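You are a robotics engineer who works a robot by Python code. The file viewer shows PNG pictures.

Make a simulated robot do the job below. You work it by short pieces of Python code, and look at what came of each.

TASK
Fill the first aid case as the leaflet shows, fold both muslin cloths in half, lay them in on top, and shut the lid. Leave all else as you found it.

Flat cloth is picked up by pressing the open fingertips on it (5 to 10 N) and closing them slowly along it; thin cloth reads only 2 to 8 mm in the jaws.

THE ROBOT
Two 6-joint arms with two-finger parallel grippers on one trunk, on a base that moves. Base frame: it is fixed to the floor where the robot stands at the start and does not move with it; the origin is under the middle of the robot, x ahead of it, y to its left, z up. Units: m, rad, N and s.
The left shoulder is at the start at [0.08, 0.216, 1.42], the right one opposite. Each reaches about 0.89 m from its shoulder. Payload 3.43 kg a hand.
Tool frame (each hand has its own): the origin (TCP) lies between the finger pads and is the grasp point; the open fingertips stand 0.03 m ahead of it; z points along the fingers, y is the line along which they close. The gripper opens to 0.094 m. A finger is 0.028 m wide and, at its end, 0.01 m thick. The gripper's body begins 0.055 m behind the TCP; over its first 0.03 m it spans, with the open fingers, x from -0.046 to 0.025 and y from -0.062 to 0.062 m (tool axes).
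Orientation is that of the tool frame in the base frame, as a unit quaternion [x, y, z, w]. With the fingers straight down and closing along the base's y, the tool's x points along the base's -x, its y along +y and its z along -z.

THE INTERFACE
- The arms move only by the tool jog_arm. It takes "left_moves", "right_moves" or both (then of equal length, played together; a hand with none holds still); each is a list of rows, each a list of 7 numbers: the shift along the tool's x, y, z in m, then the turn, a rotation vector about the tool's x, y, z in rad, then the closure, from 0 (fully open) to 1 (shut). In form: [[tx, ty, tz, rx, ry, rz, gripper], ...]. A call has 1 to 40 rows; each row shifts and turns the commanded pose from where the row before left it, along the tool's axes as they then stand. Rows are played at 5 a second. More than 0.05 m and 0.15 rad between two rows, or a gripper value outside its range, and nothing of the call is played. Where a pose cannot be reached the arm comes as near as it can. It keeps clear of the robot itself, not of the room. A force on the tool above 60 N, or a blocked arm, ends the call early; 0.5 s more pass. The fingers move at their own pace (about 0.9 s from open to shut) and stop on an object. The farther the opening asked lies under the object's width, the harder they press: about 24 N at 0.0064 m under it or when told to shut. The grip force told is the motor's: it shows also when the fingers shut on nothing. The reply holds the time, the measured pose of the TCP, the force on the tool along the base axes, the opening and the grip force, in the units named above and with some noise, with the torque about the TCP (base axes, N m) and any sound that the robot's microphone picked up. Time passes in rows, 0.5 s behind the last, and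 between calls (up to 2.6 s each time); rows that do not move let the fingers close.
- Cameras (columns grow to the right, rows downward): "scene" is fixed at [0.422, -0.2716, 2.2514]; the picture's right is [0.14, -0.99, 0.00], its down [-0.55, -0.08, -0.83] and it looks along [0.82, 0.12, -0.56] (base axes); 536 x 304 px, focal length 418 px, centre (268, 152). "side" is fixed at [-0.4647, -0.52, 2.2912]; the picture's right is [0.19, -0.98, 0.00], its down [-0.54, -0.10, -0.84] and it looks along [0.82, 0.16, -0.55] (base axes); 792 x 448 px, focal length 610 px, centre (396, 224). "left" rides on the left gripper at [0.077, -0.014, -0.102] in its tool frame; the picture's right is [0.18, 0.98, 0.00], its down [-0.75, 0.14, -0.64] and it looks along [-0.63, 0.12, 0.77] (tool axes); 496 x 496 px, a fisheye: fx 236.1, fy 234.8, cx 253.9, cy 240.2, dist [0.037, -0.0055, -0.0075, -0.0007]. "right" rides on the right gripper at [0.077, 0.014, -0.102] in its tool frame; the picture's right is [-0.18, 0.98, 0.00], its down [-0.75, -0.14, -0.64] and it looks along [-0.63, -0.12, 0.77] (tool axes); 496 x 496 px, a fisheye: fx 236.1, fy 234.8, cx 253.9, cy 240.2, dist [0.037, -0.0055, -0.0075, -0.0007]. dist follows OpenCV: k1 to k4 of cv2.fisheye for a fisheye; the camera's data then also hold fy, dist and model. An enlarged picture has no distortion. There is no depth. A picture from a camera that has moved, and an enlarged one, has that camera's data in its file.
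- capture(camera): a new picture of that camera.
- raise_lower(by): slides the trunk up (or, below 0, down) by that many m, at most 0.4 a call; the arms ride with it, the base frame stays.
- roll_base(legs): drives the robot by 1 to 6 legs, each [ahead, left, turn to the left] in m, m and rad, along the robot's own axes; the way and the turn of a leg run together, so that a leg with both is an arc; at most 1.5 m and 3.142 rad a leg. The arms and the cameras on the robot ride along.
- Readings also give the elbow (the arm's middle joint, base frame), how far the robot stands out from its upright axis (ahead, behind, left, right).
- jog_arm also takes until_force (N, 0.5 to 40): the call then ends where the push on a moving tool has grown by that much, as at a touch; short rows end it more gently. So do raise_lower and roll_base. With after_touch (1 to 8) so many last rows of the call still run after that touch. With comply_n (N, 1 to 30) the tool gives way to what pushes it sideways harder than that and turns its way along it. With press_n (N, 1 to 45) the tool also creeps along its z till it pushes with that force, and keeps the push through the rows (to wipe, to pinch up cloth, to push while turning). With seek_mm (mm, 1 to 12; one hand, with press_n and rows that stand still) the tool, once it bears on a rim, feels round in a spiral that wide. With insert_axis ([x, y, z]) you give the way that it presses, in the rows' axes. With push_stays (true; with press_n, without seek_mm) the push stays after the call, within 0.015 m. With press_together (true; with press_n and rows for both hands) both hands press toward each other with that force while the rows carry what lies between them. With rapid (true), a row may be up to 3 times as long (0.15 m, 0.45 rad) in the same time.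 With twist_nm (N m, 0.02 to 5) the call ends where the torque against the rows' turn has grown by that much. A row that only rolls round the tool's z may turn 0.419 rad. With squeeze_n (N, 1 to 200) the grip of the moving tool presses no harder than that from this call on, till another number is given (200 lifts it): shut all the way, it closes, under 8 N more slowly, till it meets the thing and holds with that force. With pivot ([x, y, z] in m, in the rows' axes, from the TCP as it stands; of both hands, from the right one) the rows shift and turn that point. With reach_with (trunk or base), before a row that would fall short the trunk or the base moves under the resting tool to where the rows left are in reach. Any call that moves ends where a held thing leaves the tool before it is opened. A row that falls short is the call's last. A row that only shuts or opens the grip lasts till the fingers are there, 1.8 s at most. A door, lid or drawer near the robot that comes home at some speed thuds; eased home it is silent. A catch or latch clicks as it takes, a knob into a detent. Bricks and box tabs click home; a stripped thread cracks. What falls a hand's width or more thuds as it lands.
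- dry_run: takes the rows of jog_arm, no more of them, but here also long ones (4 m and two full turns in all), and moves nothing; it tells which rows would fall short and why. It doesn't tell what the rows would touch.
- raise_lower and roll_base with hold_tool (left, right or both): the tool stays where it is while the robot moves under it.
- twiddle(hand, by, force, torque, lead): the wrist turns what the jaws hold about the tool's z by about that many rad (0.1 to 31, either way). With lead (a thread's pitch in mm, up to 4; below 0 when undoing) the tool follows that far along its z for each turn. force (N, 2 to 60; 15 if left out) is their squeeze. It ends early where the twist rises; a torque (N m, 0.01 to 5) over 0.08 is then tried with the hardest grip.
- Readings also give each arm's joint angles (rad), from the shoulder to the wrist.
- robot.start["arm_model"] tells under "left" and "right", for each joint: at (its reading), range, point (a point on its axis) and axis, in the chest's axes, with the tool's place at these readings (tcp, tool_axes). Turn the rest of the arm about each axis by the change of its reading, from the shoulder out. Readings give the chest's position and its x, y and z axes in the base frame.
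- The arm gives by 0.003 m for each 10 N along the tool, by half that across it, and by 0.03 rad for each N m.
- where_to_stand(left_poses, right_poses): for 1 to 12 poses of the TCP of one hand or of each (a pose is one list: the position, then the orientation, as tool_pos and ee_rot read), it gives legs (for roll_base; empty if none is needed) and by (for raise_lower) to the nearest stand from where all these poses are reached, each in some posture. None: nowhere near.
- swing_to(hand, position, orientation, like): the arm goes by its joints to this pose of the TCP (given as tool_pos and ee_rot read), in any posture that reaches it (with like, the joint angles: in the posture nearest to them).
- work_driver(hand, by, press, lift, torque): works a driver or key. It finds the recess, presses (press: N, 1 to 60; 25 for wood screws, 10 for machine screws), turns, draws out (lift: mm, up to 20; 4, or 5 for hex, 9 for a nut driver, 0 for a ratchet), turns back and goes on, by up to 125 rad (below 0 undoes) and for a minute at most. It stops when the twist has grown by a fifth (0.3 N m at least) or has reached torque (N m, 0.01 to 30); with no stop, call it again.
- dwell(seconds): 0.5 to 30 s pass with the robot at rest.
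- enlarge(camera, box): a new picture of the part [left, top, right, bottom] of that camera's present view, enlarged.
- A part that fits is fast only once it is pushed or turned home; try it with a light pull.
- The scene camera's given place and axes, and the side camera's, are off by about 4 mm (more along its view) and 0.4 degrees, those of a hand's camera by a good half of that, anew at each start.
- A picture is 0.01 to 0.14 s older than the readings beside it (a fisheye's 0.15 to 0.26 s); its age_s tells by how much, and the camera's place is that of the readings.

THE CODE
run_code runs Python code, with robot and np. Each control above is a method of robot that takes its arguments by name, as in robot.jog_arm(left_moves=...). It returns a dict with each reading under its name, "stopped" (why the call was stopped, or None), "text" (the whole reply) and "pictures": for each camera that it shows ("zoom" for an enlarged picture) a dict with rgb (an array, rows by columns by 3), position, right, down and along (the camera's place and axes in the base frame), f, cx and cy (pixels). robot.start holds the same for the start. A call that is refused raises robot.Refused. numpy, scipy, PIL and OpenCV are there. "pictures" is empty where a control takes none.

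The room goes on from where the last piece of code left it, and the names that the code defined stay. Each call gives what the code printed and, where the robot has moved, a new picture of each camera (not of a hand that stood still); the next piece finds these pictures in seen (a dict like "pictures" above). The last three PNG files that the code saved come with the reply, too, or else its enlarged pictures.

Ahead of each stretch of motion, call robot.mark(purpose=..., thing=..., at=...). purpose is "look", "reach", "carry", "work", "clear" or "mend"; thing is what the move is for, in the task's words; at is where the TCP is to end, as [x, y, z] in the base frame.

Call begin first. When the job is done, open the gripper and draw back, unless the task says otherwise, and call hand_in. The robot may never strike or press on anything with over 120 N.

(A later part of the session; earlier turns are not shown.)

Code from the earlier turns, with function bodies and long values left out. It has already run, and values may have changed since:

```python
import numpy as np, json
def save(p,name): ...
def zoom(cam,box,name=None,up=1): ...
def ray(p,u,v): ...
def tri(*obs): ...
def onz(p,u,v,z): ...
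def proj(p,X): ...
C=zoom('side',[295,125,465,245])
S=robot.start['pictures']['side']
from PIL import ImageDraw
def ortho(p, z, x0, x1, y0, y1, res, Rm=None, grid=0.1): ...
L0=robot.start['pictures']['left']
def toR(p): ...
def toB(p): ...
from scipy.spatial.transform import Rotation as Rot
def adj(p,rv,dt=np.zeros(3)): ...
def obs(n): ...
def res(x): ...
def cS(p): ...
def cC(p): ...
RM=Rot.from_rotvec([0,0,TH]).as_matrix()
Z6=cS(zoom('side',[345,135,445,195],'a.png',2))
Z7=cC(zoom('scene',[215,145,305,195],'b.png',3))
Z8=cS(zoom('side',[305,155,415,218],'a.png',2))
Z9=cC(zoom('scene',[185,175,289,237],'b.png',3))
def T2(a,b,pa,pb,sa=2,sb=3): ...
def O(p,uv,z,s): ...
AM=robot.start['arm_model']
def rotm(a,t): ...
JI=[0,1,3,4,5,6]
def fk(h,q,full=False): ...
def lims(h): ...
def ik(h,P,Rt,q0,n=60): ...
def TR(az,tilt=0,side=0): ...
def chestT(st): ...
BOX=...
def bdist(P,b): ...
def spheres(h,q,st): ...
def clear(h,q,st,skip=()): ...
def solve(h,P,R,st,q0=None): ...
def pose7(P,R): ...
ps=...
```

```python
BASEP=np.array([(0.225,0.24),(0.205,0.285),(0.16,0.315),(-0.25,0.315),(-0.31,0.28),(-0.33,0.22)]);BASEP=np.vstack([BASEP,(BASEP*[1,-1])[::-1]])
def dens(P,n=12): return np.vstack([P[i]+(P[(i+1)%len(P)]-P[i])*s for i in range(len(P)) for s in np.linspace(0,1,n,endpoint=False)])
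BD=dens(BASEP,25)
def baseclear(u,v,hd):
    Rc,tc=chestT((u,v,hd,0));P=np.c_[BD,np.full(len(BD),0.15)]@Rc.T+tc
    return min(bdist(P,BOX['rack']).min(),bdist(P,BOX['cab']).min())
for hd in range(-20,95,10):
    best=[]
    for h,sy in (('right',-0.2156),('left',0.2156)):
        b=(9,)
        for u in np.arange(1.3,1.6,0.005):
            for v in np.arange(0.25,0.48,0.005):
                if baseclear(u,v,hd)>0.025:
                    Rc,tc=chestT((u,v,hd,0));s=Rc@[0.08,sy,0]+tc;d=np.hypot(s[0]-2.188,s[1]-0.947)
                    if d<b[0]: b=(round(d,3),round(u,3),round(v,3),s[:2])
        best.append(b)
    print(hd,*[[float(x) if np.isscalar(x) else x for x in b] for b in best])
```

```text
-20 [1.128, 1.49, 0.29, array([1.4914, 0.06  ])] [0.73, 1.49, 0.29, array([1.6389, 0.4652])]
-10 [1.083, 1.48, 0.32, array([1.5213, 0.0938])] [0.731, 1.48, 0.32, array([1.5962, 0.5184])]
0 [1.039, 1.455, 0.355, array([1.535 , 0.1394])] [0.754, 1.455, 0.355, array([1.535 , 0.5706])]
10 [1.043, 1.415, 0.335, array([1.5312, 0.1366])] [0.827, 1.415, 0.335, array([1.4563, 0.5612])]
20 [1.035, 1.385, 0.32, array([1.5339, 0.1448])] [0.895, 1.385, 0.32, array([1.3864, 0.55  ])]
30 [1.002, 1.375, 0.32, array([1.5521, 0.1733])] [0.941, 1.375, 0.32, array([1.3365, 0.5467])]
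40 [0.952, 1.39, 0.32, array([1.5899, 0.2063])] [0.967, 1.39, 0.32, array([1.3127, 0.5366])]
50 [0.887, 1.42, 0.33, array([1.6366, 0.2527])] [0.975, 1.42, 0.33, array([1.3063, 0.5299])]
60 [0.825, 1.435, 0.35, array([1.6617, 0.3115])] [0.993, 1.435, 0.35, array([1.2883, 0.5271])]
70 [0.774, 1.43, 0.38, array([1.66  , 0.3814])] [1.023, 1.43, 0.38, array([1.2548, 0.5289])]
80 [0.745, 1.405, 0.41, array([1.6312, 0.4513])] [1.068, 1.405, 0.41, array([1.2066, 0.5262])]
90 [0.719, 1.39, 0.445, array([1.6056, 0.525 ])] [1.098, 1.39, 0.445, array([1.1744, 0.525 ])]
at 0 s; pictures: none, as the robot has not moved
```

```python
def tcp_from_tip(tip,R): return np.array(tip)-R[:,2]*0.03
TASKS=[('gloves',(1.961,0.950,0.866),85,15),('glovesP',(1.763,0.899,0.872),90,15),('plast',(1.697,0.688,0.866),90,0),('plastP',(1.70,0.903,0.872),90,0),
('dress',(2.072,0.96,0.866),-14,10),('dressP',(1.633,0.903,0.872),90,10),('pins',(1.897,0.708,0.866),97,0),('pinsP',(1.82,0.903,0.872),90,0),
('swabs?',(1.95,1.04,0.866),90,20),('swabsP',(1.87,0.903,0.872),90,20),('oint',(2.027,1.046,0.866),70,22),('ointP',(1.87,0.818,0.872),90,22),('band',(2.193,0.952,0.866),44,28),('bandP',(1.81,0.822,0.872),90,28),
('pill',(2.209,0.749,0.866),20,20),('pillP',(1.752,0.817,0.872),90,20),('tape',(1.81,0.661,0.866),90,0),('tapeP',(1.69,0.815,0.872),90,0),('salve',(2.208,0.835,0.866),22,22),('salveP',(1.625,0.817,0.872),90,22)]
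def table(st3,h='right',tasks=TASKS,zs=(1.15,1.2,1.25,1.3,1.35,1.42)):
    for n,tip,az,tl in tasks:
        R=TR(az,tl);P=tcp_from_tip(tip,R);row=[]
        for z in zs:
            st=(*st3,z);q,e=solve(h,P,R,st)
            if e>0.002: row.append('%-22s'%('-- %.3f'%e))
            else:
                c=clear(h,q,st);row.append('%-22s'%('%.3f %s e%.1f'%(c[0],c[1][:9],q[2])))
        print('%-8s'%n,*row)
table((1.42,0.395,75))
```

```text
gloves   -0.003 lid1:hand e1.4  -0.003 lid1:hand e1.4  -0.003 lid1:hand e1.3  -0.003 lid1:hand e1.2  -0.003 lid1:hand e1.1  -0.003 lid1:hand e0.8 
glovesP  -- 0.104               -- 0.049               0.026 table:upp e1.9   0.039 lid1:hand e1.8   0.039 lid1:hand e1.7   0.039 lid1:hand e1.5  
plast    -- 0.431               -- 0.299               -- 0.185               -- 0.089               -- 0.017               0.064 case:hand e2.0  
plastP   -- 0.180               -- 0.125               -- 0.071               -- 0.019               0.011 lid1:hand e1.5   0.011 lid1:hand e1.3  
dress    0.041 ledge:for e0.5   0.041 ledge:for e0.4   -- 0.007               -- 0.019               -- 0.034               -- 0.060              
dressP   -- 0.137               -- 0.081               -- 0.027               0.023 rack:hand e1.8   0.023 rack:hand e1.7   0.023 rack:hand e1.5  
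pins     -- 0.331               -- 0.216               -- 0.134               -- 0.066               -- 0.006               0.052 case:hand e1.7  
pinsP    -- 0.150               -- 0.100               -- 0.050               0.010 lid1:hand e1.5   0.011 lid1:hand e1.4   0.011 lid1:hand e1.2  
swabs?   -0.016 lid1:hand e1.1  -0.016 lid1:hand e1.0  -0.016 lid1:hand e0.9  -0.016 lid1:hand e0.8  -0.016 lid1:hand e0.5  -- 0.021              
swabsP   -- 0.050               -- 0.003               0.035 table:upp e1.8   0.037 case:hand e1.7   0.037 case:hand e1.6   0.037 case:hand e1.4  
oint     0.031 wallv:han e0.8   0.031 wallv:han e0.8   0.031 wallv:han e0.6   0.031 wallv:han e0.3   -- 0.017               -- 0.045              
ointP    -- 0.099               -- 0.040               0.027 table:upp e2.1   0.039 case:hand e2.0   0.039 case:hand e1.9   0.039 case:hand e1.7  
band     0.015 wallu:han e0.8   0.015 wallu:han e0.7   0.016 wallu:han e0.5   -- 0.008               -- 0.025               -- 0.055              
bandP    -- 0.069               -- 0.006               0.036 case:hand e2.2   0.035 case:hand e2.1   0.035 case:hand e2.0   0.035 case:hand e1.8  
pill     0.009 wallu:han e1.4   0.009 wallu:han e1.3   0.009 wallu:han e1.2   0.008 wallu:han e1.2   0.008 wallu:han e1.0   0.009 wallu:han e0.7  
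pillP    -- 0.143               -- 0.067               -- 0.003               0.040 case:hand e2.1   0.040 case:hand e2.0   0.040 case:hand e1.9  
tape     -- 0.432               -- 0.309               -- 0.179               -- 0.088               -- 0.018               0.086 case:hand e2.0  
tapeP    -- 0.307               -- 0.209               -- 0.132               -- 0.066               -- 0.008               0.051 case:hand e1.7  
salve    0.011 wallu:han e1.1   0.011 wallu:han e1.1   0.011 wallu:han e1.0   0.011 wallu:han e0.8   0.011 wallu:han e0.6   -- 0.016              
salveP   -- 0.135               -- 0.055               0.015 rack:hand e2.3   0.015 rack:hand e2.2   0.015 rack:hand e2.1   0.015 rack:hand e1.9
at 0 s; pictures: none, as the robot has not moved
```

```python
last=robot.start
def upd(r):
    global last
    last=r; return r
def cur(h='right'):
    return toR(np.array(last[h+'_tool_pos'])), RM.T@Rot.from_quat(last[h+'_ee_rot']).as_matrix()
def curq(h='right'): return np.array(last[h+'_joint angles'])[JI]
def stand():
    c=toR(np.array(last['chest position']));ax=RM.T@np.array(last['chest axes'][0]);return (c[0],c[1],np.degrees(np.arctan2(ax[1],ax[0])),c[2])
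print(stand())
FIN=(1.42,0.395,75,1.42)
qr,e=solve('right',[1.77,0.67,1.03],TR(80,20),FIN);print(qr,e,clear('right',qr,FIN),fk('right',qr))
ql=np.array([0.1,-0.85,1.85,0,-1.0,-0.1]);Pl,Rl,pts,_=fk('left',ql,True);print(Pl,Rl,pts,clear('left',ql,FIN))
o,d=ray(cS(S),170,352)
print('sign',toR(tri((L0,281,236),(cS(S),192,404))[0]))
zoom('left',[230,215,310,300],'a.png',1.5)
zoom('side',[150,290,260,410],'b.png',1.5)
```

```text
(np.float64(0.00037161403666072967), np.float64(0.00014799664778878576), np.float64(21.7151004354582), np.float64(1.4196))
[ 0.2707 -0.2714  2.4876  0.1262 -1.8855 -0.2988] 9.98414322934188e-05 (0.162, 'rack:hand') (array([ 0.3561, -0.2669, -0.39  ]), array([[-0.9361, -0.0872,  0.3407],
       [-0.0819,  0.9962,  0.0298],
       [-0.342 , -0.0001, -0.9397]]))
[ 0.0792  0.2156 -0.6745] [[-1.      0.0001  0.0003]
 [ 0.0001  1.      0.0001]
 [-0.0003  0.0001 -1.    ]] [[ 0.0796  0.2156  0.1021]
 [ 0.0796  0.2156  0.0002]
 [-0.1669  0.1909 -0.2669]
 [-0.1017  0.1974 -0.3529]
 [ 0.0792  0.2156 -0.4695]
 [ 0.0792  0.2156 -0.5395]] (0.097, 'rack:upper')
sign [0.6095 0.7501 0.5784]
at 0 s; pictures: a.png, b.png
```

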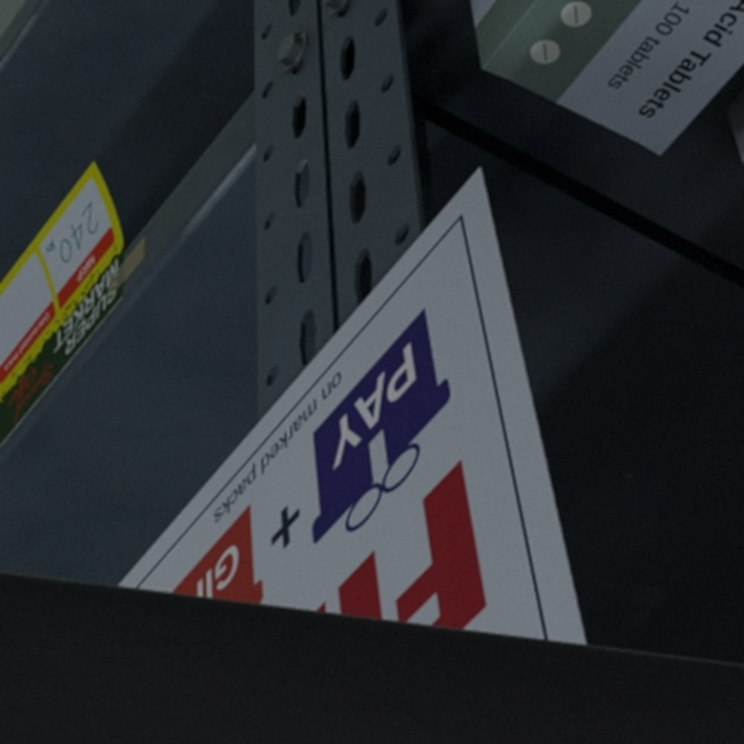

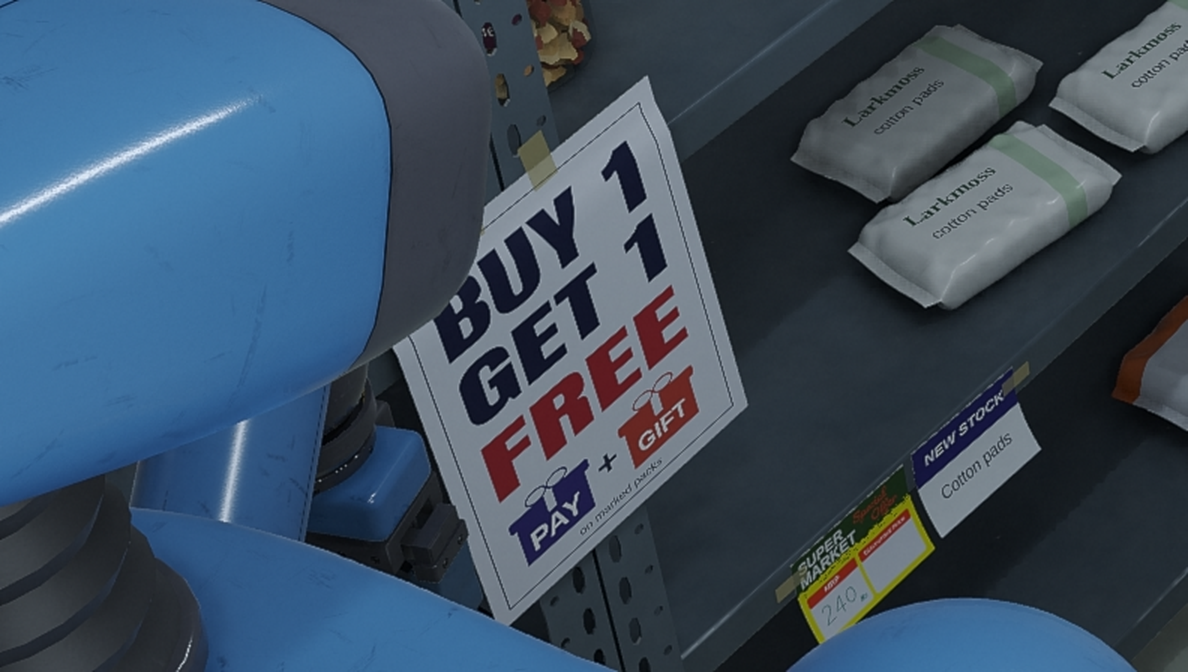

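```python
def rows_from(poses):
    out=[]
    for (P0,R0_,_),(P1,R1,g) in zip(poses[:-1],poses[1:]):
        out.append([*(R0_.T@(P1-P0)),*Rot.from_matrix(R0_.T@R1).as_rotvec(),float(g)])
    return [[float(x) for x in r] for r in out]
def jpath(h,q1,n,g=0):
    st=stand();Rc,tc=chestT(st);q0=curq(h);ps=[(*cur(h),g)]
    for s in np.linspace(0,1,n+1)[1:]:
        s=0.5*s+0.5*(3*s*s-2*s**3);P,R=fk(h,q0+(np.array(q1)-q0)*s);ps.append((Rc@P+tc,Rc@R,g))
    return ps
def show(r,h='right'):
    upd(r);P,R=cur(h);print('stopped',r['stopped'],'| t',r['t'],'| P',P,'| z',R[:,2],'y',R[:,1],'| F',toR(np.array(r[h+'_force'])),'| w',r[h+'_width'],'g',r[h+'_grasp_force'],'| q',curq(h),'| st',np.round(stand(),4))
    extra=[l for l in r['text'].split('\n') if not any(l.startswith(k) for k in ('t:','left_','right_','trunk travel','robot x','stands out','chest '))]
    if extra: print(extra)
ql=np.array([0.0,-0.72,1.85,0,-1.13,0.0]);print(fk('left',ql)[0])
lr=rows_from(jpath('left',ql,16));rr=rows_from(jpath('right',qr,16))
print(np.abs(np.array(lr)).max(0),np.abs(np.array(rr)).max(0))
d=robot.dry_run(left_moves=lr,right_moves=rr);print(d['text'])
```

```text
[ 0.1401  0.2157 -0.6706]
[0.0343 0.0121 0.0243 0.0002 0.0013 0.0001 0.    ] [0.0189 0.0037 0.0102 0.0035 0.0271 0.0071 0.    ]
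every row is in reach
at 0 s; pictures: scene, side
```

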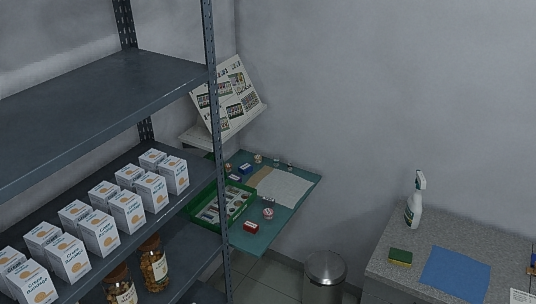

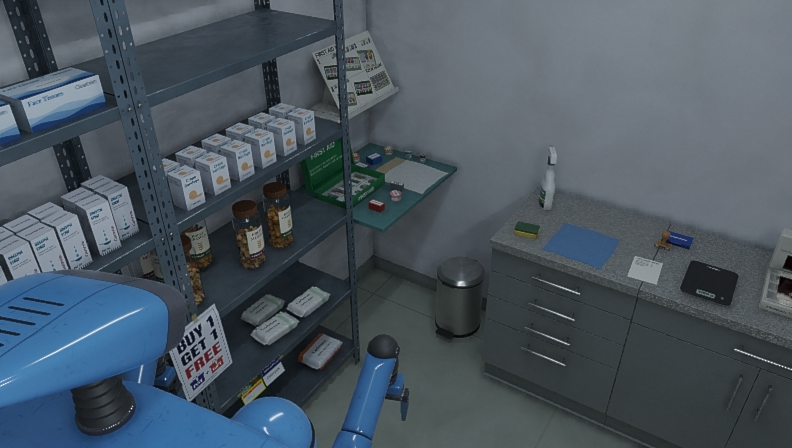

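```python
LF1=zoom('side',[318,30,398,110],'a.png',1.5)
P_=toB([1.77,0.67,1.03])
robot.mark(purpose='reach',thing='first aid case',at=[float(x) for x in P_])
r=robot.jog_arm(left_moves=lr,right_moves=rr);show(r);show(r,'left');print(r['stands out'])
```

```text
stopped None | t 3.7 | P [ 0.4296 -0.1162  1.0304] | z [ 0.302   0.1549 -0.9407] y [-0.4483  0.8939  0.0033] | F [1.0055 1.7997 1.3   ] | w 0.0941 g 0.0 | q [ 0.272 -0.267  2.489  0.127 -1.894 -0.295] | st [-0.0006 -0.0002 21.7151  1.4196]
["left joints allow a turn about the tool's z of: [2.967, -2.967]", "right joints allow a turn about the tool's z of: [3.316, -2.618]"]
stopped None | t 3.7 | P [0.0498 0.2522 0.7493] | z [ 0.  0. -1.] y [-0.37   0.929  0.   ] | F [ 0.2606  0.4267 -1.4   ] | w 0.0941 g 0.0 | q [ 0.002 -0.721  1.852  0.    -1.131 -0.002] | st [-0.0006 -0.0002 21.7151  1.4196]
["left joints allow a turn about the tool's z of: [2.967, -2.967]", "right joints allow a turn about the tool's z of: [3.316, -2.618]"]
[0.38, 0.33, 0.3, 0.33]
at 4 s; pictures: scene, right, left, side, a.png
```

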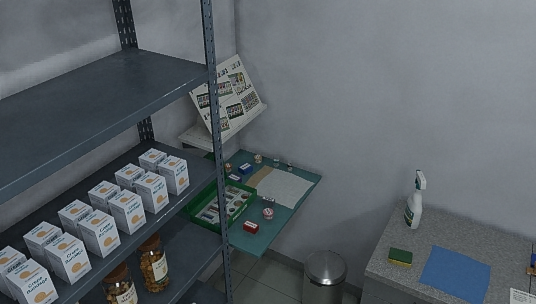

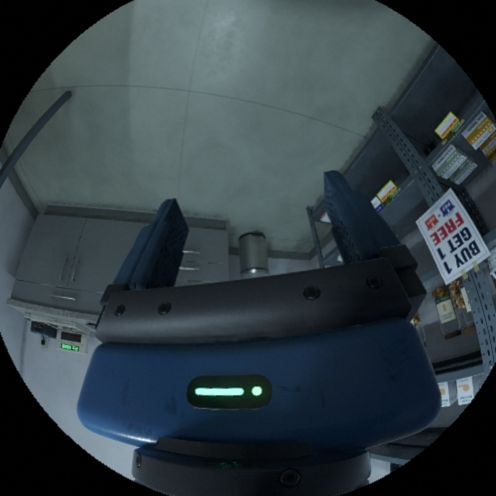

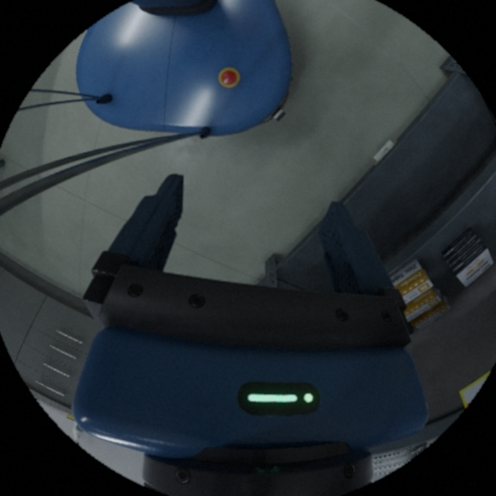

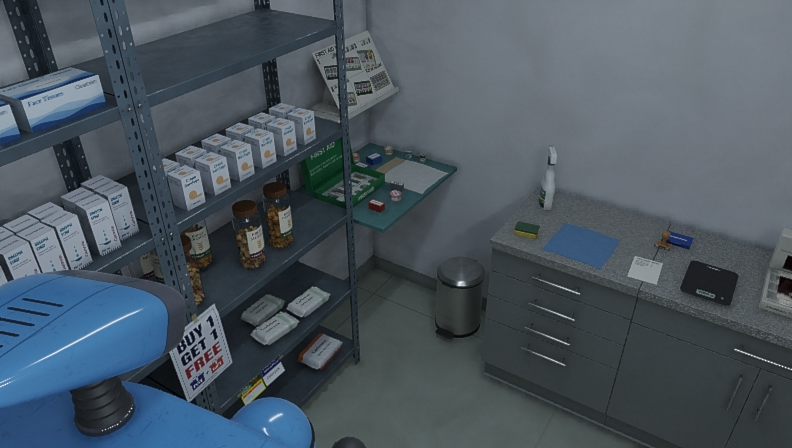

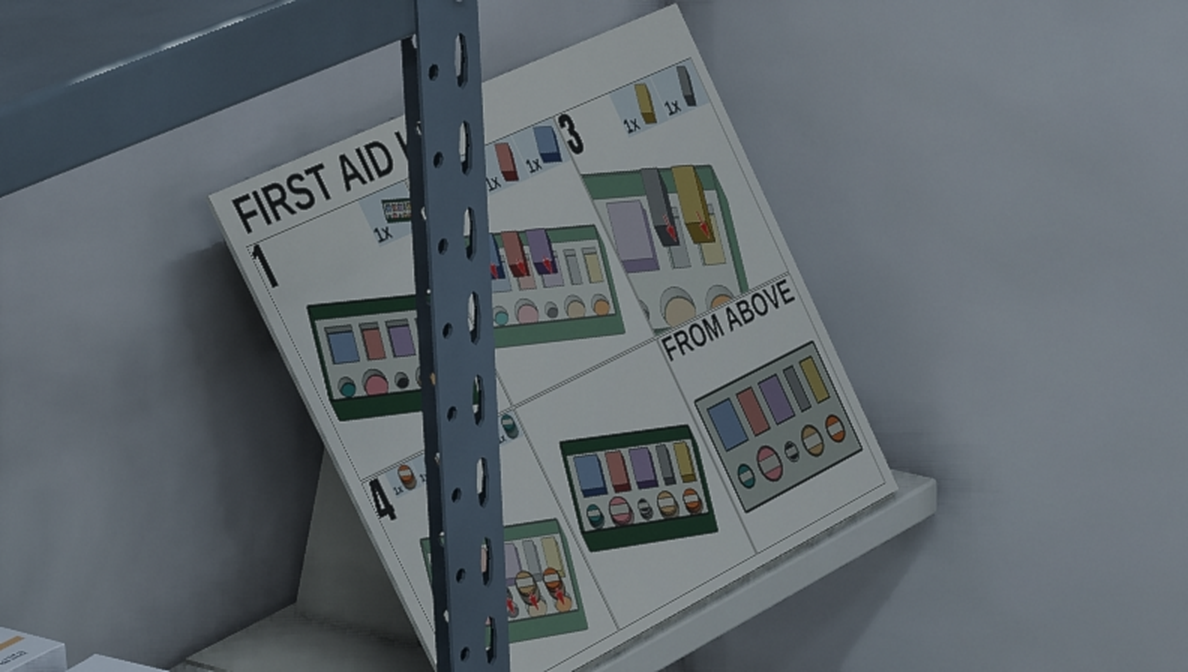

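```python
robot.mark(purpose='reach',thing='first aid case',at=[float(x) for x in P_])
b=toB([1.05,0.07,0])
r=robot.roll_base(legs=[[float(b[0]),float(b[1]),0.25]]);show(r);print(b,r['robot x, y, heading'],r['chest position'])
```

```text
stopped None | t 11.6 | P [1.5103 0.1666 1.0305] | z [ 0.2608  0.2171 -0.9407] y [-0.6313  0.7755  0.0039] | F [-0.6306  0.5023 -0.1   ] | w 0.0941 g 0.1 | q [ 0.272 -0.267  2.489  0.127 -1.895 -0.295] | st [ 1.0655  0.1863 34.3005  1.4196]
[ 1.0014 -0.3235  0.    ] [1.0616, -0.2204, 0.219] [1.0588, -0.2211, 1.4196]
at 12 s; pictures: scene, right, left, side
```

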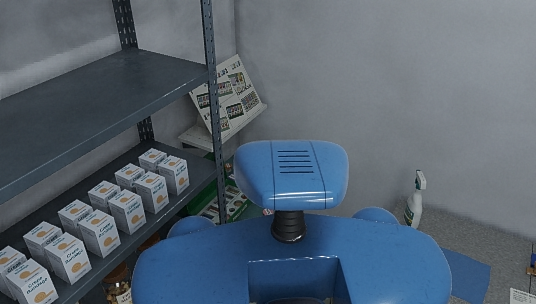

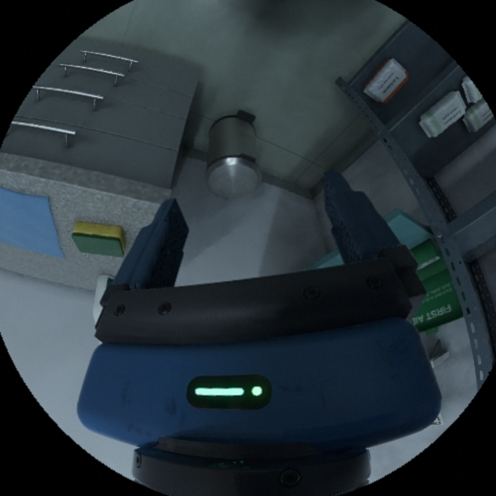

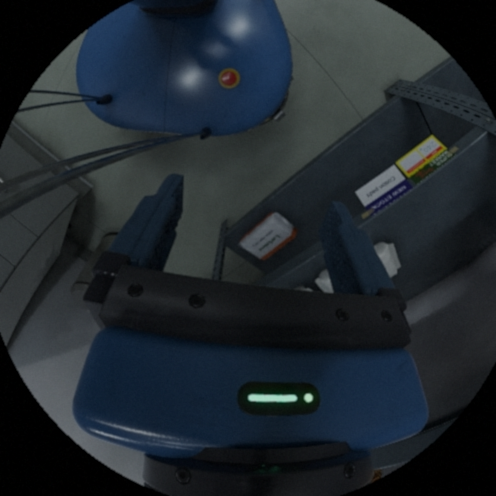

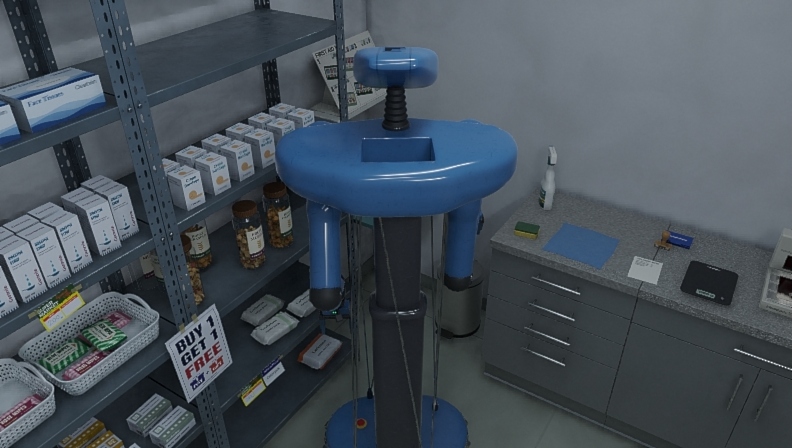

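```python
L1=seen['left'];R1=seen['right']
st=stand();Rb=RM@rotm([0,0,1],np.radians(st[2]))
def shifted(p,o):
    q=dict(p);q['position']=np.array(p['position'])-o;return q
o=np.array(last['chest position'])*[1,1,0]
zb=zoom('left',[60,0,320,150]);
ortho(shifted(zb,o),0.12,-0.4,0.4,-0.4,0.4,0.001,Rb).save('a.png')
ZR1=zoom('right',[150,50,250,215],'b.png',2)
ZR2=zoom('right',[300,50,450,230],'c.png',2)
```

```text
at 12 s; pictures: a.png, b.png, c.png
```

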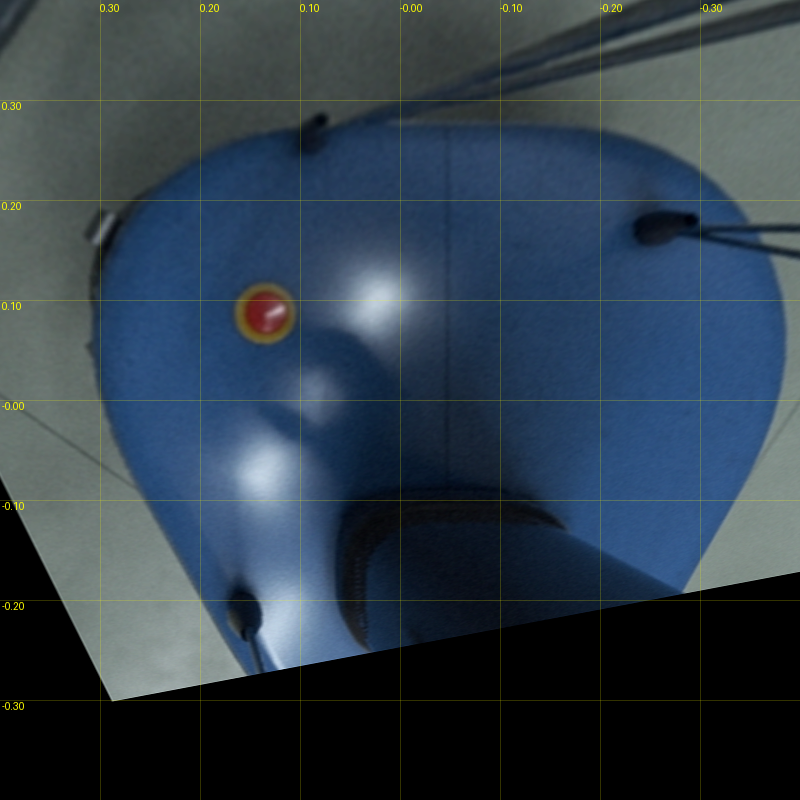

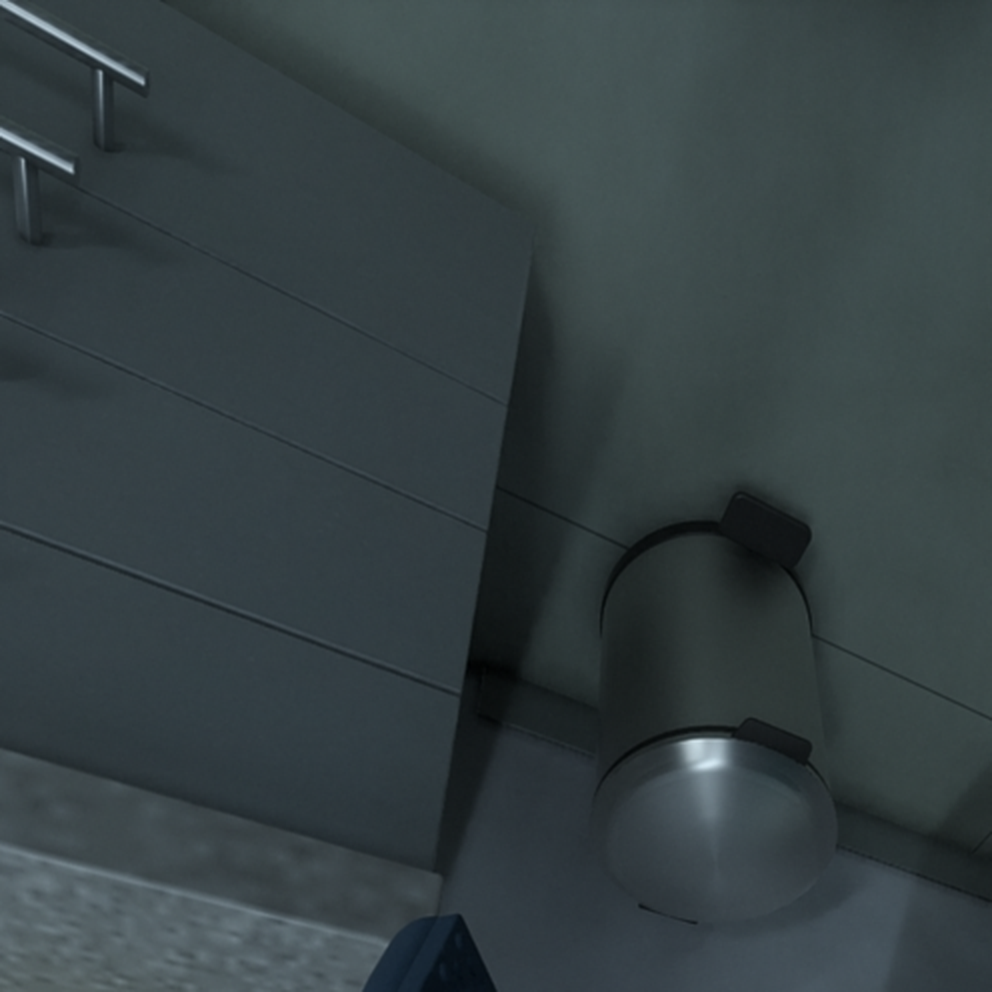

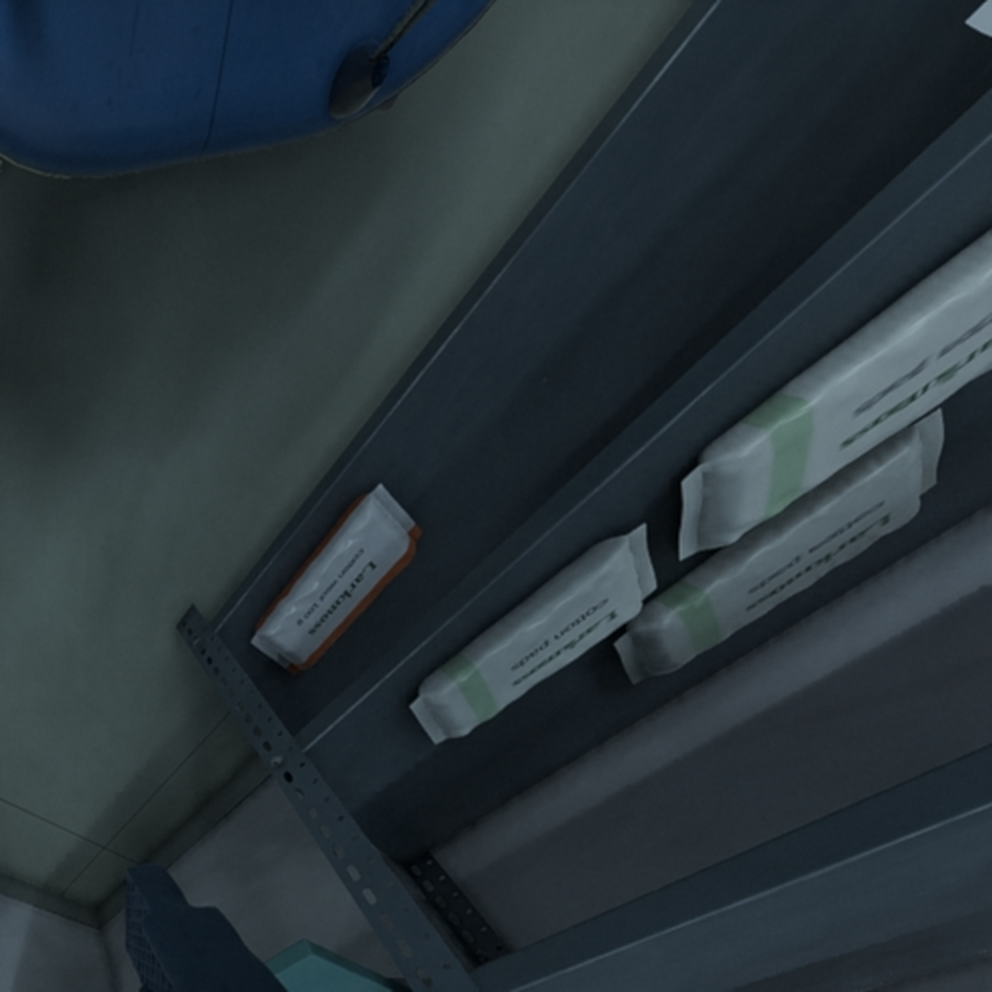

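```python
print('post foot',O(ZR2,(192,604),0,2),O(ZR2,(177,625),0,2))
print('cab top corner',O(ZR1,(441,875),0.83,2),'cab lower',O(ZR1,(535,225),0.1,2))
print('tile X',O(ZR2,(106,846),0,2),'corner',O(ZR2,(95,905),0,2))
print('table corner',toR(tri((ZR2,304/2,940/2),(cS(C),408,400))[0]), O(ZR2,(304,940),0.826,2))
print('pedal',O(ZR1,(770,510),0.03,2))
BASEP=np.array([(0.24,0.0),(0.24,0.14),(0.232,0.23),(0.205,0.28),(0.16,0.305),(0.08,0.305),(0.0,0.29),(-0.07,0.255),(-0.22,0.17),(-0.30,0.11),(-0.33,0.05)]);BASEP=np.vstack([BASEP,(BASEP*[1,-1])[:0:-1]])
BD=dens(BASEP,10)
BOX['cablow']=([1.735,-2,0],[2.252,0.138,0.87]);BOX['handles']=([1.70,-0.3,0.2],[1.75,-0.03,0.8]);BOX['bin']=([1.89,0.30,0],[2.25,0.56,0.4])
def baseclear(u,v,hd):
    Rc,tc=chestT((u,v,hd,0));P=np.c_[BD,np.full(len(BD),0.22)]@Rc.T+tc
    return min(bdist(P,BOX[k]).min() for k in ('rack','cablow','handles','bin'))
for hd in range(30,105,5):
    b=(9,)
    for u in np.arange(1.3,1.7,0.005):
        for v in np.arange(0.25,0.48,0.005):
            if baseclear(u,v,hd)>0.025:
                Rc,tc=chestT((u,v,hd,0));s=Rc@[0.08,-0.2156,0]+tc;d=np.hypot(s[0]-2.188,s[1]-0.947)
                if d<b[0]: b=(round(d,3),round(u,3),round(v,3),s[:2])
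    print(hd,[float(x) if np.isscalar(x) else x for x in b])
ZS=zoom('side',[260,30,540,230],'a.png',1.5)
zoom('scene',[120,120,460,304],'b.png',2)
```

```text
post foot [1.5152 0.7132 0.    ] [1.552  0.7141 0.    ]
cab top corner [1.7186 0.1417 0.83  ] cab lower [1.7688 0.1393 0.1   ]
tile X [2.0258 0.9608 0.    ] corner [2.2318 1.0991 0.    ]
table corner [1.5661 0.5672 0.8337] [1.5695 0.5788 0.826 ]
pedal [1.911  0.4267 0.03  ]
30 [0.969, 1.415, 0.33, array([1.5921, 0.1833])]
35 [0.946, 1.425, 0.325, array([1.6142, 0.1943])]
40 [0.917, 1.44, 0.325, array([1.6399, 0.2113])]
45 [0.879, 1.465, 0.33, array([1.674 , 0.2341])]
50 [0.844, 1.485, 0.335, array([1.7016, 0.2577])]
55 [0.799, 1.515, 0.345, array([1.7375, 0.2869])]
60 [0.77, 1.52, 0.355, array([1.7467, 0.3165])]
65 [0.744, 1.52, 0.365, array([1.7492, 0.3464])]
70 [0.719, 1.52, 0.375, array([1.75  , 0.3764])]
75 [0.689, 1.525, 0.39, array([1.754 , 0.4115])]
80 [0.658, 1.535, 0.405, array([1.7612, 0.4463])]
85 [0.628, 1.545, 0.42, array([1.7668, 0.4809])]
90 [0.601, 1.56, 0.43, array([1.7756, 0.51  ])]
95 [0.586, 1.565, 0.435, array([1.7728, 0.5335])]
100 [0.591, 1.555, 0.43, array([1.7534, 0.5462])]
at 12 s; pictures: a.png, b.png
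```

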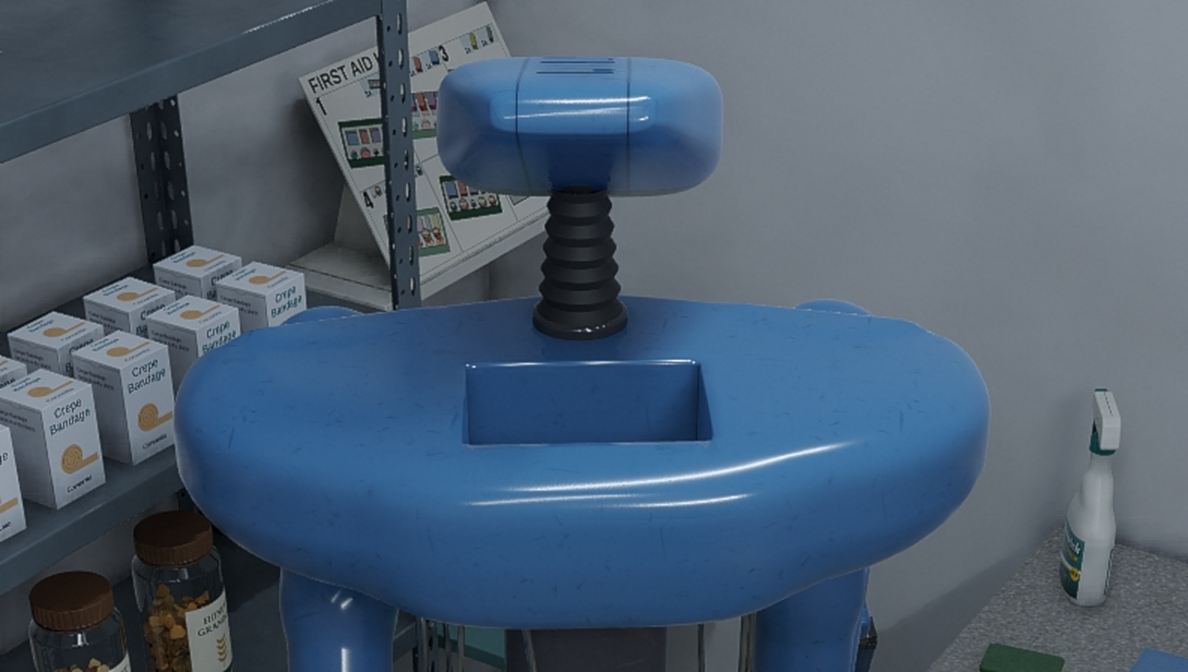

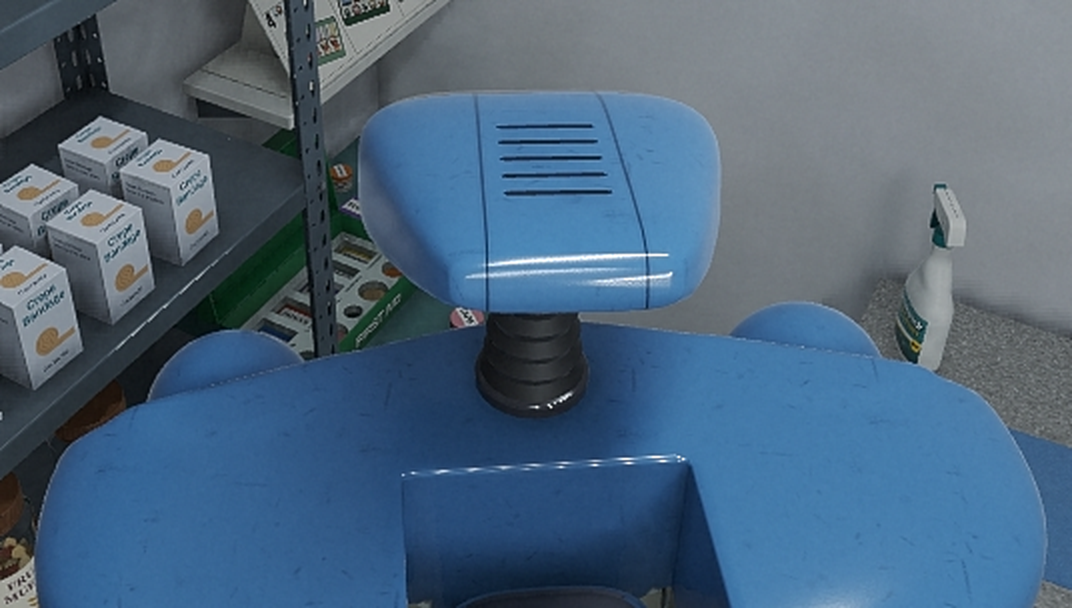

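```python
BOX['rack']=([-1,0.71,0],[1.553,1.11,2.1]);BOX['cab']=([1.716,-2,0.82],[2.252,0.143,0.87])
TASKS=[('gloves',(1.961,0.948,0.866),85,20),('glovesP',(1.763,0.897,0.872),90,20),('plast',(1.697,0.688,0.866),90,12),('plastP',(1.70,0.903,0.872),90,12),
('dress',(2.072,0.96,0.866),-14,15),('dressP',(1.633,0.903,0.872),90,15),('pins',(1.897,0.708,0.866),97,12),('pinsP',(1.82,0.903,0.872),90,12),
('oint',(2.027,1.046,0.866),70,20),('ointP',(1.87,0.818,0.872),90,20),('band',(2.191,0.950,0.866),35,22),('bandP',(1.81,0.820,0.872),90,22),
('pill',(2.209,0.749,0.866),10,20),('pillP',(1.752,0.817,0.872),90,20),('tape',(1.81,0.661,0.866),90,12),('tapeP',(1.69,0.815,0.872),90,12),('salve',(2.208,0.835,0.866),12,20),('salveP',(1.625,0.817,0.872),90,20),
('clothF',(2.04,0.60,0.846),90,0),('clothB',(2.04,0.88,0.846),90,0)]
for s3 in ((1.50,0.39,77),(1.525,0.405,83)):
    print(s3,baseclear(*s3));table(s3,tasks=TASKS,zs=(1.25,1.3,1.35,1.39,1.42,1.47))
```

```text
(1.5, 0.39, 77) 0.0422074024707364
gloves   -0.004 lid1:hand e1.6  -0.004 lid1:hand e1.5  -0.004 lid1:hand e1.4  -0.004 lid1:hand e1.3  -0.004 lid1:hand e1.2  -0.004 lid1:hand e1.0 
glovesP  0.013 table:upp e2.0   0.037 case:hand e1.9   0.037 case:hand e1.8   0.037 case:hand e1.7   0.037 case:hand e1.7   0.037 case:hand e1.5  
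plast    -- 0.073               0.082 rack:hand e2.5   0.082 rack:hand e2.3   0.082 rack:hand e2.2   0.082 rack:hand e2.1   0.082 rack:hand e2.0  
plastP   -- 0.018               0.030 lid1:hand e1.8   0.030 lid1:hand e1.7   0.030 lid1:hand e1.6   0.030 lid1:hand e1.5   0.030 lid1:hand e1.4  
dress    0.031 lid2:cam e0.9    0.031 lid2:cam e0.8    0.031 lid2:cam e0.5    -- 0.008               -- 0.020               -- 0.044              
dressP   0.018 rack:hand e1.9   0.018 rack:hand e1.8   0.018 rack:hand e1.7   0.018 rack:hand e1.6   0.018 rack:hand e1.5   0.018 rack:hand e1.4  
pins     -- 0.087               -- 0.016               0.069 case:hand e2.1   0.069 case:hand e2.0   0.069 case:hand e2.0   0.069 case:hand e1.8  
pinsP    -- 0.015               0.030 lid1:hand e1.8   0.030 lid1:hand e1.7   0.030 lid1:hand e1.6   0.030 lid1:hand e1.5   0.030 lid1:hand e1.4  
oint     0.028 wallv:han e1.0   0.028 wallv:han e0.8   0.028 wallv:han e0.6   0.023 ledge:for e0.2   -- 0.015               -- 0.040              
ointP    -- 0.003               0.040 case:hand e2.1   0.040 case:hand e2.0   0.040 case:hand e1.9   0.040 case:hand e1.8   0.040 case:hand e1.7  
band     0.017 wallu:han e0.9   0.017 wallu:han e0.8   0.017 wallu:han e0.6   -- 0.010               -- 0.021               -- 0.045              
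bandP    0.039 case:hand e2.3   0.039 case:hand e2.2   0.039 case:hand e2.1   0.039 case:hand e2.0   0.039 case:hand e1.9   0.038 case:hand e1.7  
pill     0.018 wallu:han e1.6   0.018 wallu:han e1.5   0.018 wallu:han e1.4   0.018 wallu:han e1.3   0.018 wallu:han e1.2   0.018 wallu:han e0.9  
pillP    -- 0.003               0.040 case:hand e2.2   0.040 case:hand e2.1   0.040 case:hand e2.0   0.040 case:hand e1.9   0.040 case:hand e1.8  
tape     -- 0.066               0.098 table:han e2.5   0.098 table:han e2.4   0.098 table:han e2.3   0.098 table:han e2.2   0.098 table:han e2.0  
tapeP    -- 0.059               0.045 case:hand e2.1   0.045 case:hand e2.0   0.045 case:hand e1.9   0.045 case:hand e1.8   0.045 case:hand e1.7  
salve    0.017 wallu:han e1.3   0.017 wallu:han e1.2   0.017 wallu:han e1.1   0.017 wallu:han e0.9   0.017 wallu:han e0.8   0.017 wallu:han e0.3  
salveP   -- 0.003               0.010 rack:hand e2.1   0.010 rack:hand e2.0   0.010 rack:hand e1.9   0.010 rack:hand e1.9   0.010 rack:hand e1.7  
clothF   -- 0.116               -- 0.048               0.085 table:han e1.9   0.085 table:han e1.8   0.085 table:han e1.7   0.085 table:han e1.6  
clothB   0.062 ledge:for e1.3   0.062 ledge:for e1.2   0.062 ledge:for e1.1   0.061 ledge:for e1.0   0.062 ledge:for e0.8   0.061 ledge:for e0.5  
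(1.525, 0.405, 83) 0.042774328804573214
gloves   -0.004 lid1:hand e1.8  -0.004 lid1:hand e1.7  -0.004 lid1:hand e1.6  -0.004 lid1:hand e1.5  -0.004 lid1:hand e1.4  -0.004 lid1:hand e1.2 
glovesP  0.001 table:upp e2.1   0.037 case:hand e2.1   0.037 case:hand e2.0   0.037 case:hand e1.9   0.037 case:hand e1.8   0.037 case:hand e1.6  
plast    -- 0.047               0.082 rack:hand e2.5   0.082 rack:hand e2.4   0.082 rack:hand e2.3   0.082 rack:hand e2.2   0.082 rack:hand e2.0  
plastP   -- 0.037               0.030 lid1:hand e1.9   0.030 lid1:hand e1.8   0.030 lid1:hand e1.8   0.030 lid1:hand e1.7   0.030 lid1:hand e1.5  
dress    0.031 lid2:cam e1.2    0.031 lid2:cam e1.1    0.031 lid2:cam e1.0    0.031 lid2:cam e0.8    0.031 lid2:cam e0.7    -- 0.016              
dressP   -- 0.016               0.018 rack:hand e1.9   0.018 rack:hand e1.8   0.018 rack:hand e1.7   0.018 rack:hand e1.7   0.018 rack:hand e1.5  
pins     -- 0.095               -- 0.016               0.069 case:hand e2.3   0.069 case:hand e2.2   0.069 case:hand e2.1   0.069 case:hand e1.9  
pinsP    -- 0.036               0.030 lid1:hand e1.9   0.030 lid1:hand e1.8   0.030 lid1:hand e1.7   0.030 lid1:hand e1.7   0.030 lid1:hand e1.5  
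oint     0.028 wallv:han e1.3   0.027 wallv:han e1.2   0.027 wallv:han e1.0   0.028 wallv:han e0.9   0.028 wallv:han e0.7   -- 0.004              
ointP    -- 0.014               0.040 case:hand e2.2   0.040 case:hand e2.1   0.040 case:hand e2.0   0.040 case:hand e1.9   0.040 case:hand e1.8  
band     0.017 wallu:han e1.2   0.017 wallu:han e1.1   0.017 wallu:han e1.0   0.017 wallu:han e0.8   0.017 wallu:han e0.7   -- 0.014              
bandP    0.035 table:upp e2.4   0.038 case:hand e2.3   0.038 case:hand e2.2   0.039 case:hand e2.1   0.039 case:hand e2.0   0.039 case:hand e1.8  
pill     0.018 wallu:han e1.7   0.018 wallu:han e1.6   0.018 wallu:han e1.5   0.018 wallu:han e1.4   0.018 wallu:han e1.4   0.018 wallu:han e1.2  
pillP    -- 0.010               0.040 case:hand e2.3   0.040 case:hand e2.2   0.040 case:hand e2.1   0.040 case:hand e2.0   0.040 case:hand e1.9  
tape     -- 0.044               -- 0.006               0.098 table:han e2.4   0.098 table:han e2.3   0.098 table:han e2.2   0.098 table:han e2.1  
tapeP    -- 0.072               -- 0.004               0.045 case:hand e2.1   0.045 case:hand e2.0   0.045 case:hand e1.9   0.045 case:hand e1.8  
salve    0.017 wallu:han e1.5   0.017 wallu:han e1.4   0.017 wallu:han e1.3   0.017 wallu:han e1.2   0.017 wallu:han e1.1   0.017 wallu:han e0.9  
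salveP   -- 0.014               0.010 rack:hand e2.2   0.010 rack:hand e2.1   0.010 rack:hand e2.0   0.010 rack:hand e1.9   0.010 rack:hand e1.8  
clothF   -- 0.130               -- 0.055               0.085 table:han e2.0   0.085 table:han e1.9   0.085 table:han e1.9   0.085 table:han e1.7  
clothB   -- 0.027               0.061 ledge:for e1.5   0.062 ledge:for e1.3   0.062 ledge:for e1.2   0.062 ledge:for e1.1   0.062 ledge:for e0.9
at 12 s; pictures: none, as the robot has not moved
```

```python
def leg_to(tg,st=None):
    st=st or stand();w=np.radians(tg[2]-st[2]);d=rotm([0,0,1],-np.radians(st[2]))[:2,:2]@(np.array(tg[:2])-st[:2])
    V=np.eye(2) if abs(w)<1e-4 else np.array([[np.sin(w),-(1-np.cos(w))],[1-np.cos(w),np.sin(w)]])/w
    return [float(x) for x in (*np.linalg.solve(V,d),w)]
def sim_leg(leg,st=None,n=10):
    st=st or stand();out=[]
    for s in np.linspace(0.001,1,n):
        w=leg[2]*s;V=np.eye(2) if abs(w)<1e-6 else np.array([[np.sin(w),-(1-np.cos(w))],[1-np.cos(w),np.sin(w)]])/w
        p=np.array(st[:2])+rotm([0,0,1],np.radians(st[2]))[:2,:2]@V@np.array(leg[:2])*s;s4=(p[0],p[1],st[2]+np.degrees(w),st[3])
        out.append((np.round(s4[:3],3),round(baseclear(*s4[:3]),3),clear('right',curq(),s4),clear('left',curq('left'),s4)))
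    return out
lg=leg_to((1.39,0.325,83));print(lg)
for o_ in sim_leg(lg):print(o_)
def mark(purpose,thing,P): robot.mark(purpose=purpose,thing=thing,at=[float(x) for x in toB(P)])
mark('reach','first aid case',[1.83,0.73,1.03])
r=robot.roll_base(legs=[lg]);show(r)
```

```text
[0.2960932655742737, -0.21131618146492576, 0.8499673273761275]
(array([ 1.066,  0.186, 34.349]), np.float64(0.177), (0.271, 'cab:hand'), (0.189, 'rack:hand'))
(array([ 1.106,  0.187, 39.755]), np.float64(0.176), (0.254, 'cab:hand'), (0.19, 'rack:hand'))
(array([ 1.146,  0.192, 45.16 ]), np.float64(0.175), (0.235, 'cab:hand'), (0.19, 'rack:hand'))
(array([ 1.186,  0.201, 50.566]), np.float64(0.173), (0.235, 'cab:hand'), (0.189, 'rack:hand'))
(array([ 1.224,  0.213, 55.972]), np.float64(0.17), (0.255, 'cab:hand'), (0.187, 'rack:hand'))
(array([ 1.261,  0.229, 61.377]), np.float64(0.155), (0.258, 'rack:hand'), (0.184, 'rack:hand'))
(array([ 1.297,  0.248, 66.783]), np.float64(0.142), (0.212, 'rack:hand'), (0.181, 'rack:hand'))
(array([ 1.33 ,  0.271, 72.189]), np.float64(0.134), (0.167, 'rack:hand'), (0.177, 'rack:hand'))
(array([ 1.361,  0.297, 77.594]), np.float64(0.131), (0.126, 'rack:hand'), (0.172, 'rack:hand'))
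(array([ 1.39 ,  0.325, 83.   ]), np.float64(0.127), (0.093, 'rack:hand'), (0.166, 'rack:hand'))
stopped None | t 14.4 | P [1.7119 0.6238 1.031 ] | z [ 0.0234  0.3376 -0.941 ] y [-0.9971  0.0766  0.0027] | F [-2.2659 -0.2566 -0.1   ] | w 0.0941 g 0.0 | q [ 0.272 -0.267  2.489  0.127 -1.895 -0.295] | st [ 1.391   0.3146 80.7769  1.4196]
at 14 s; pictures: scene, right, left, side
```

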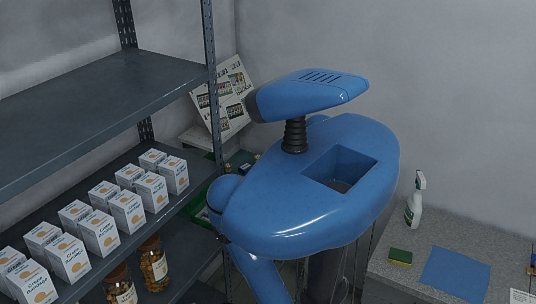

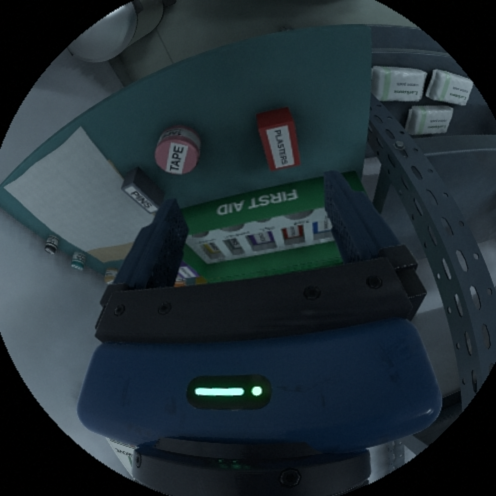

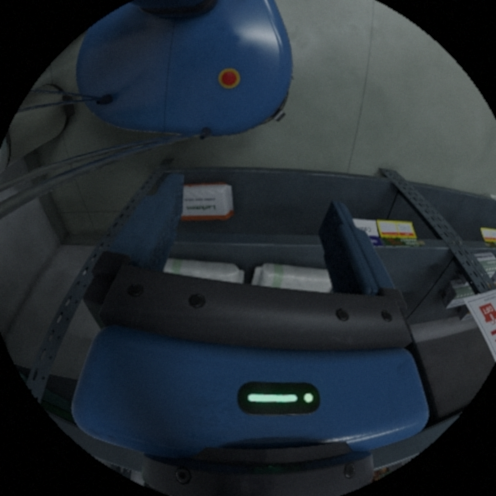

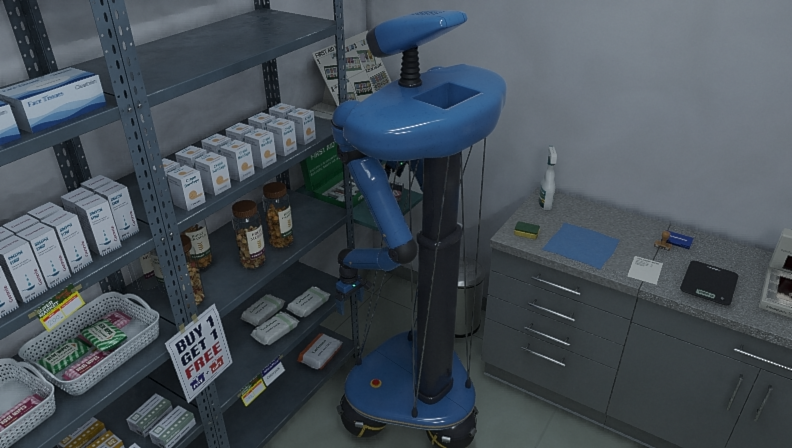

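```python
zs_=cS(zoom('side',[320,320,500,448]))
im=ortho(zs_,0.2,0.9,1.95,-0.2,0.85,0.0012,RM);d=ImageDraw.Draw(im)
st=stand();Rc,tc=chestT(st);Pb=np.c_[BASEP,np.zeros(len(BASEP))]@Rc.T+tc
d.line([((0.85-p[1])/0.0012,(1.95-p[0])/0.0012) for p in list(Pb)+[Pb[0]]],fill=(255,0,0));im.save('a.png')
R2=seen['right']
V2a=zoom('right',[170,170,350,290],'b.png',2)
V2b=zoom('right',[110,90,310,220])
V2c=zoom('right',[0,120,200,300],'c.png',2)
```

```text
at 14 s; pictures: a.png, b.png, c.png
```

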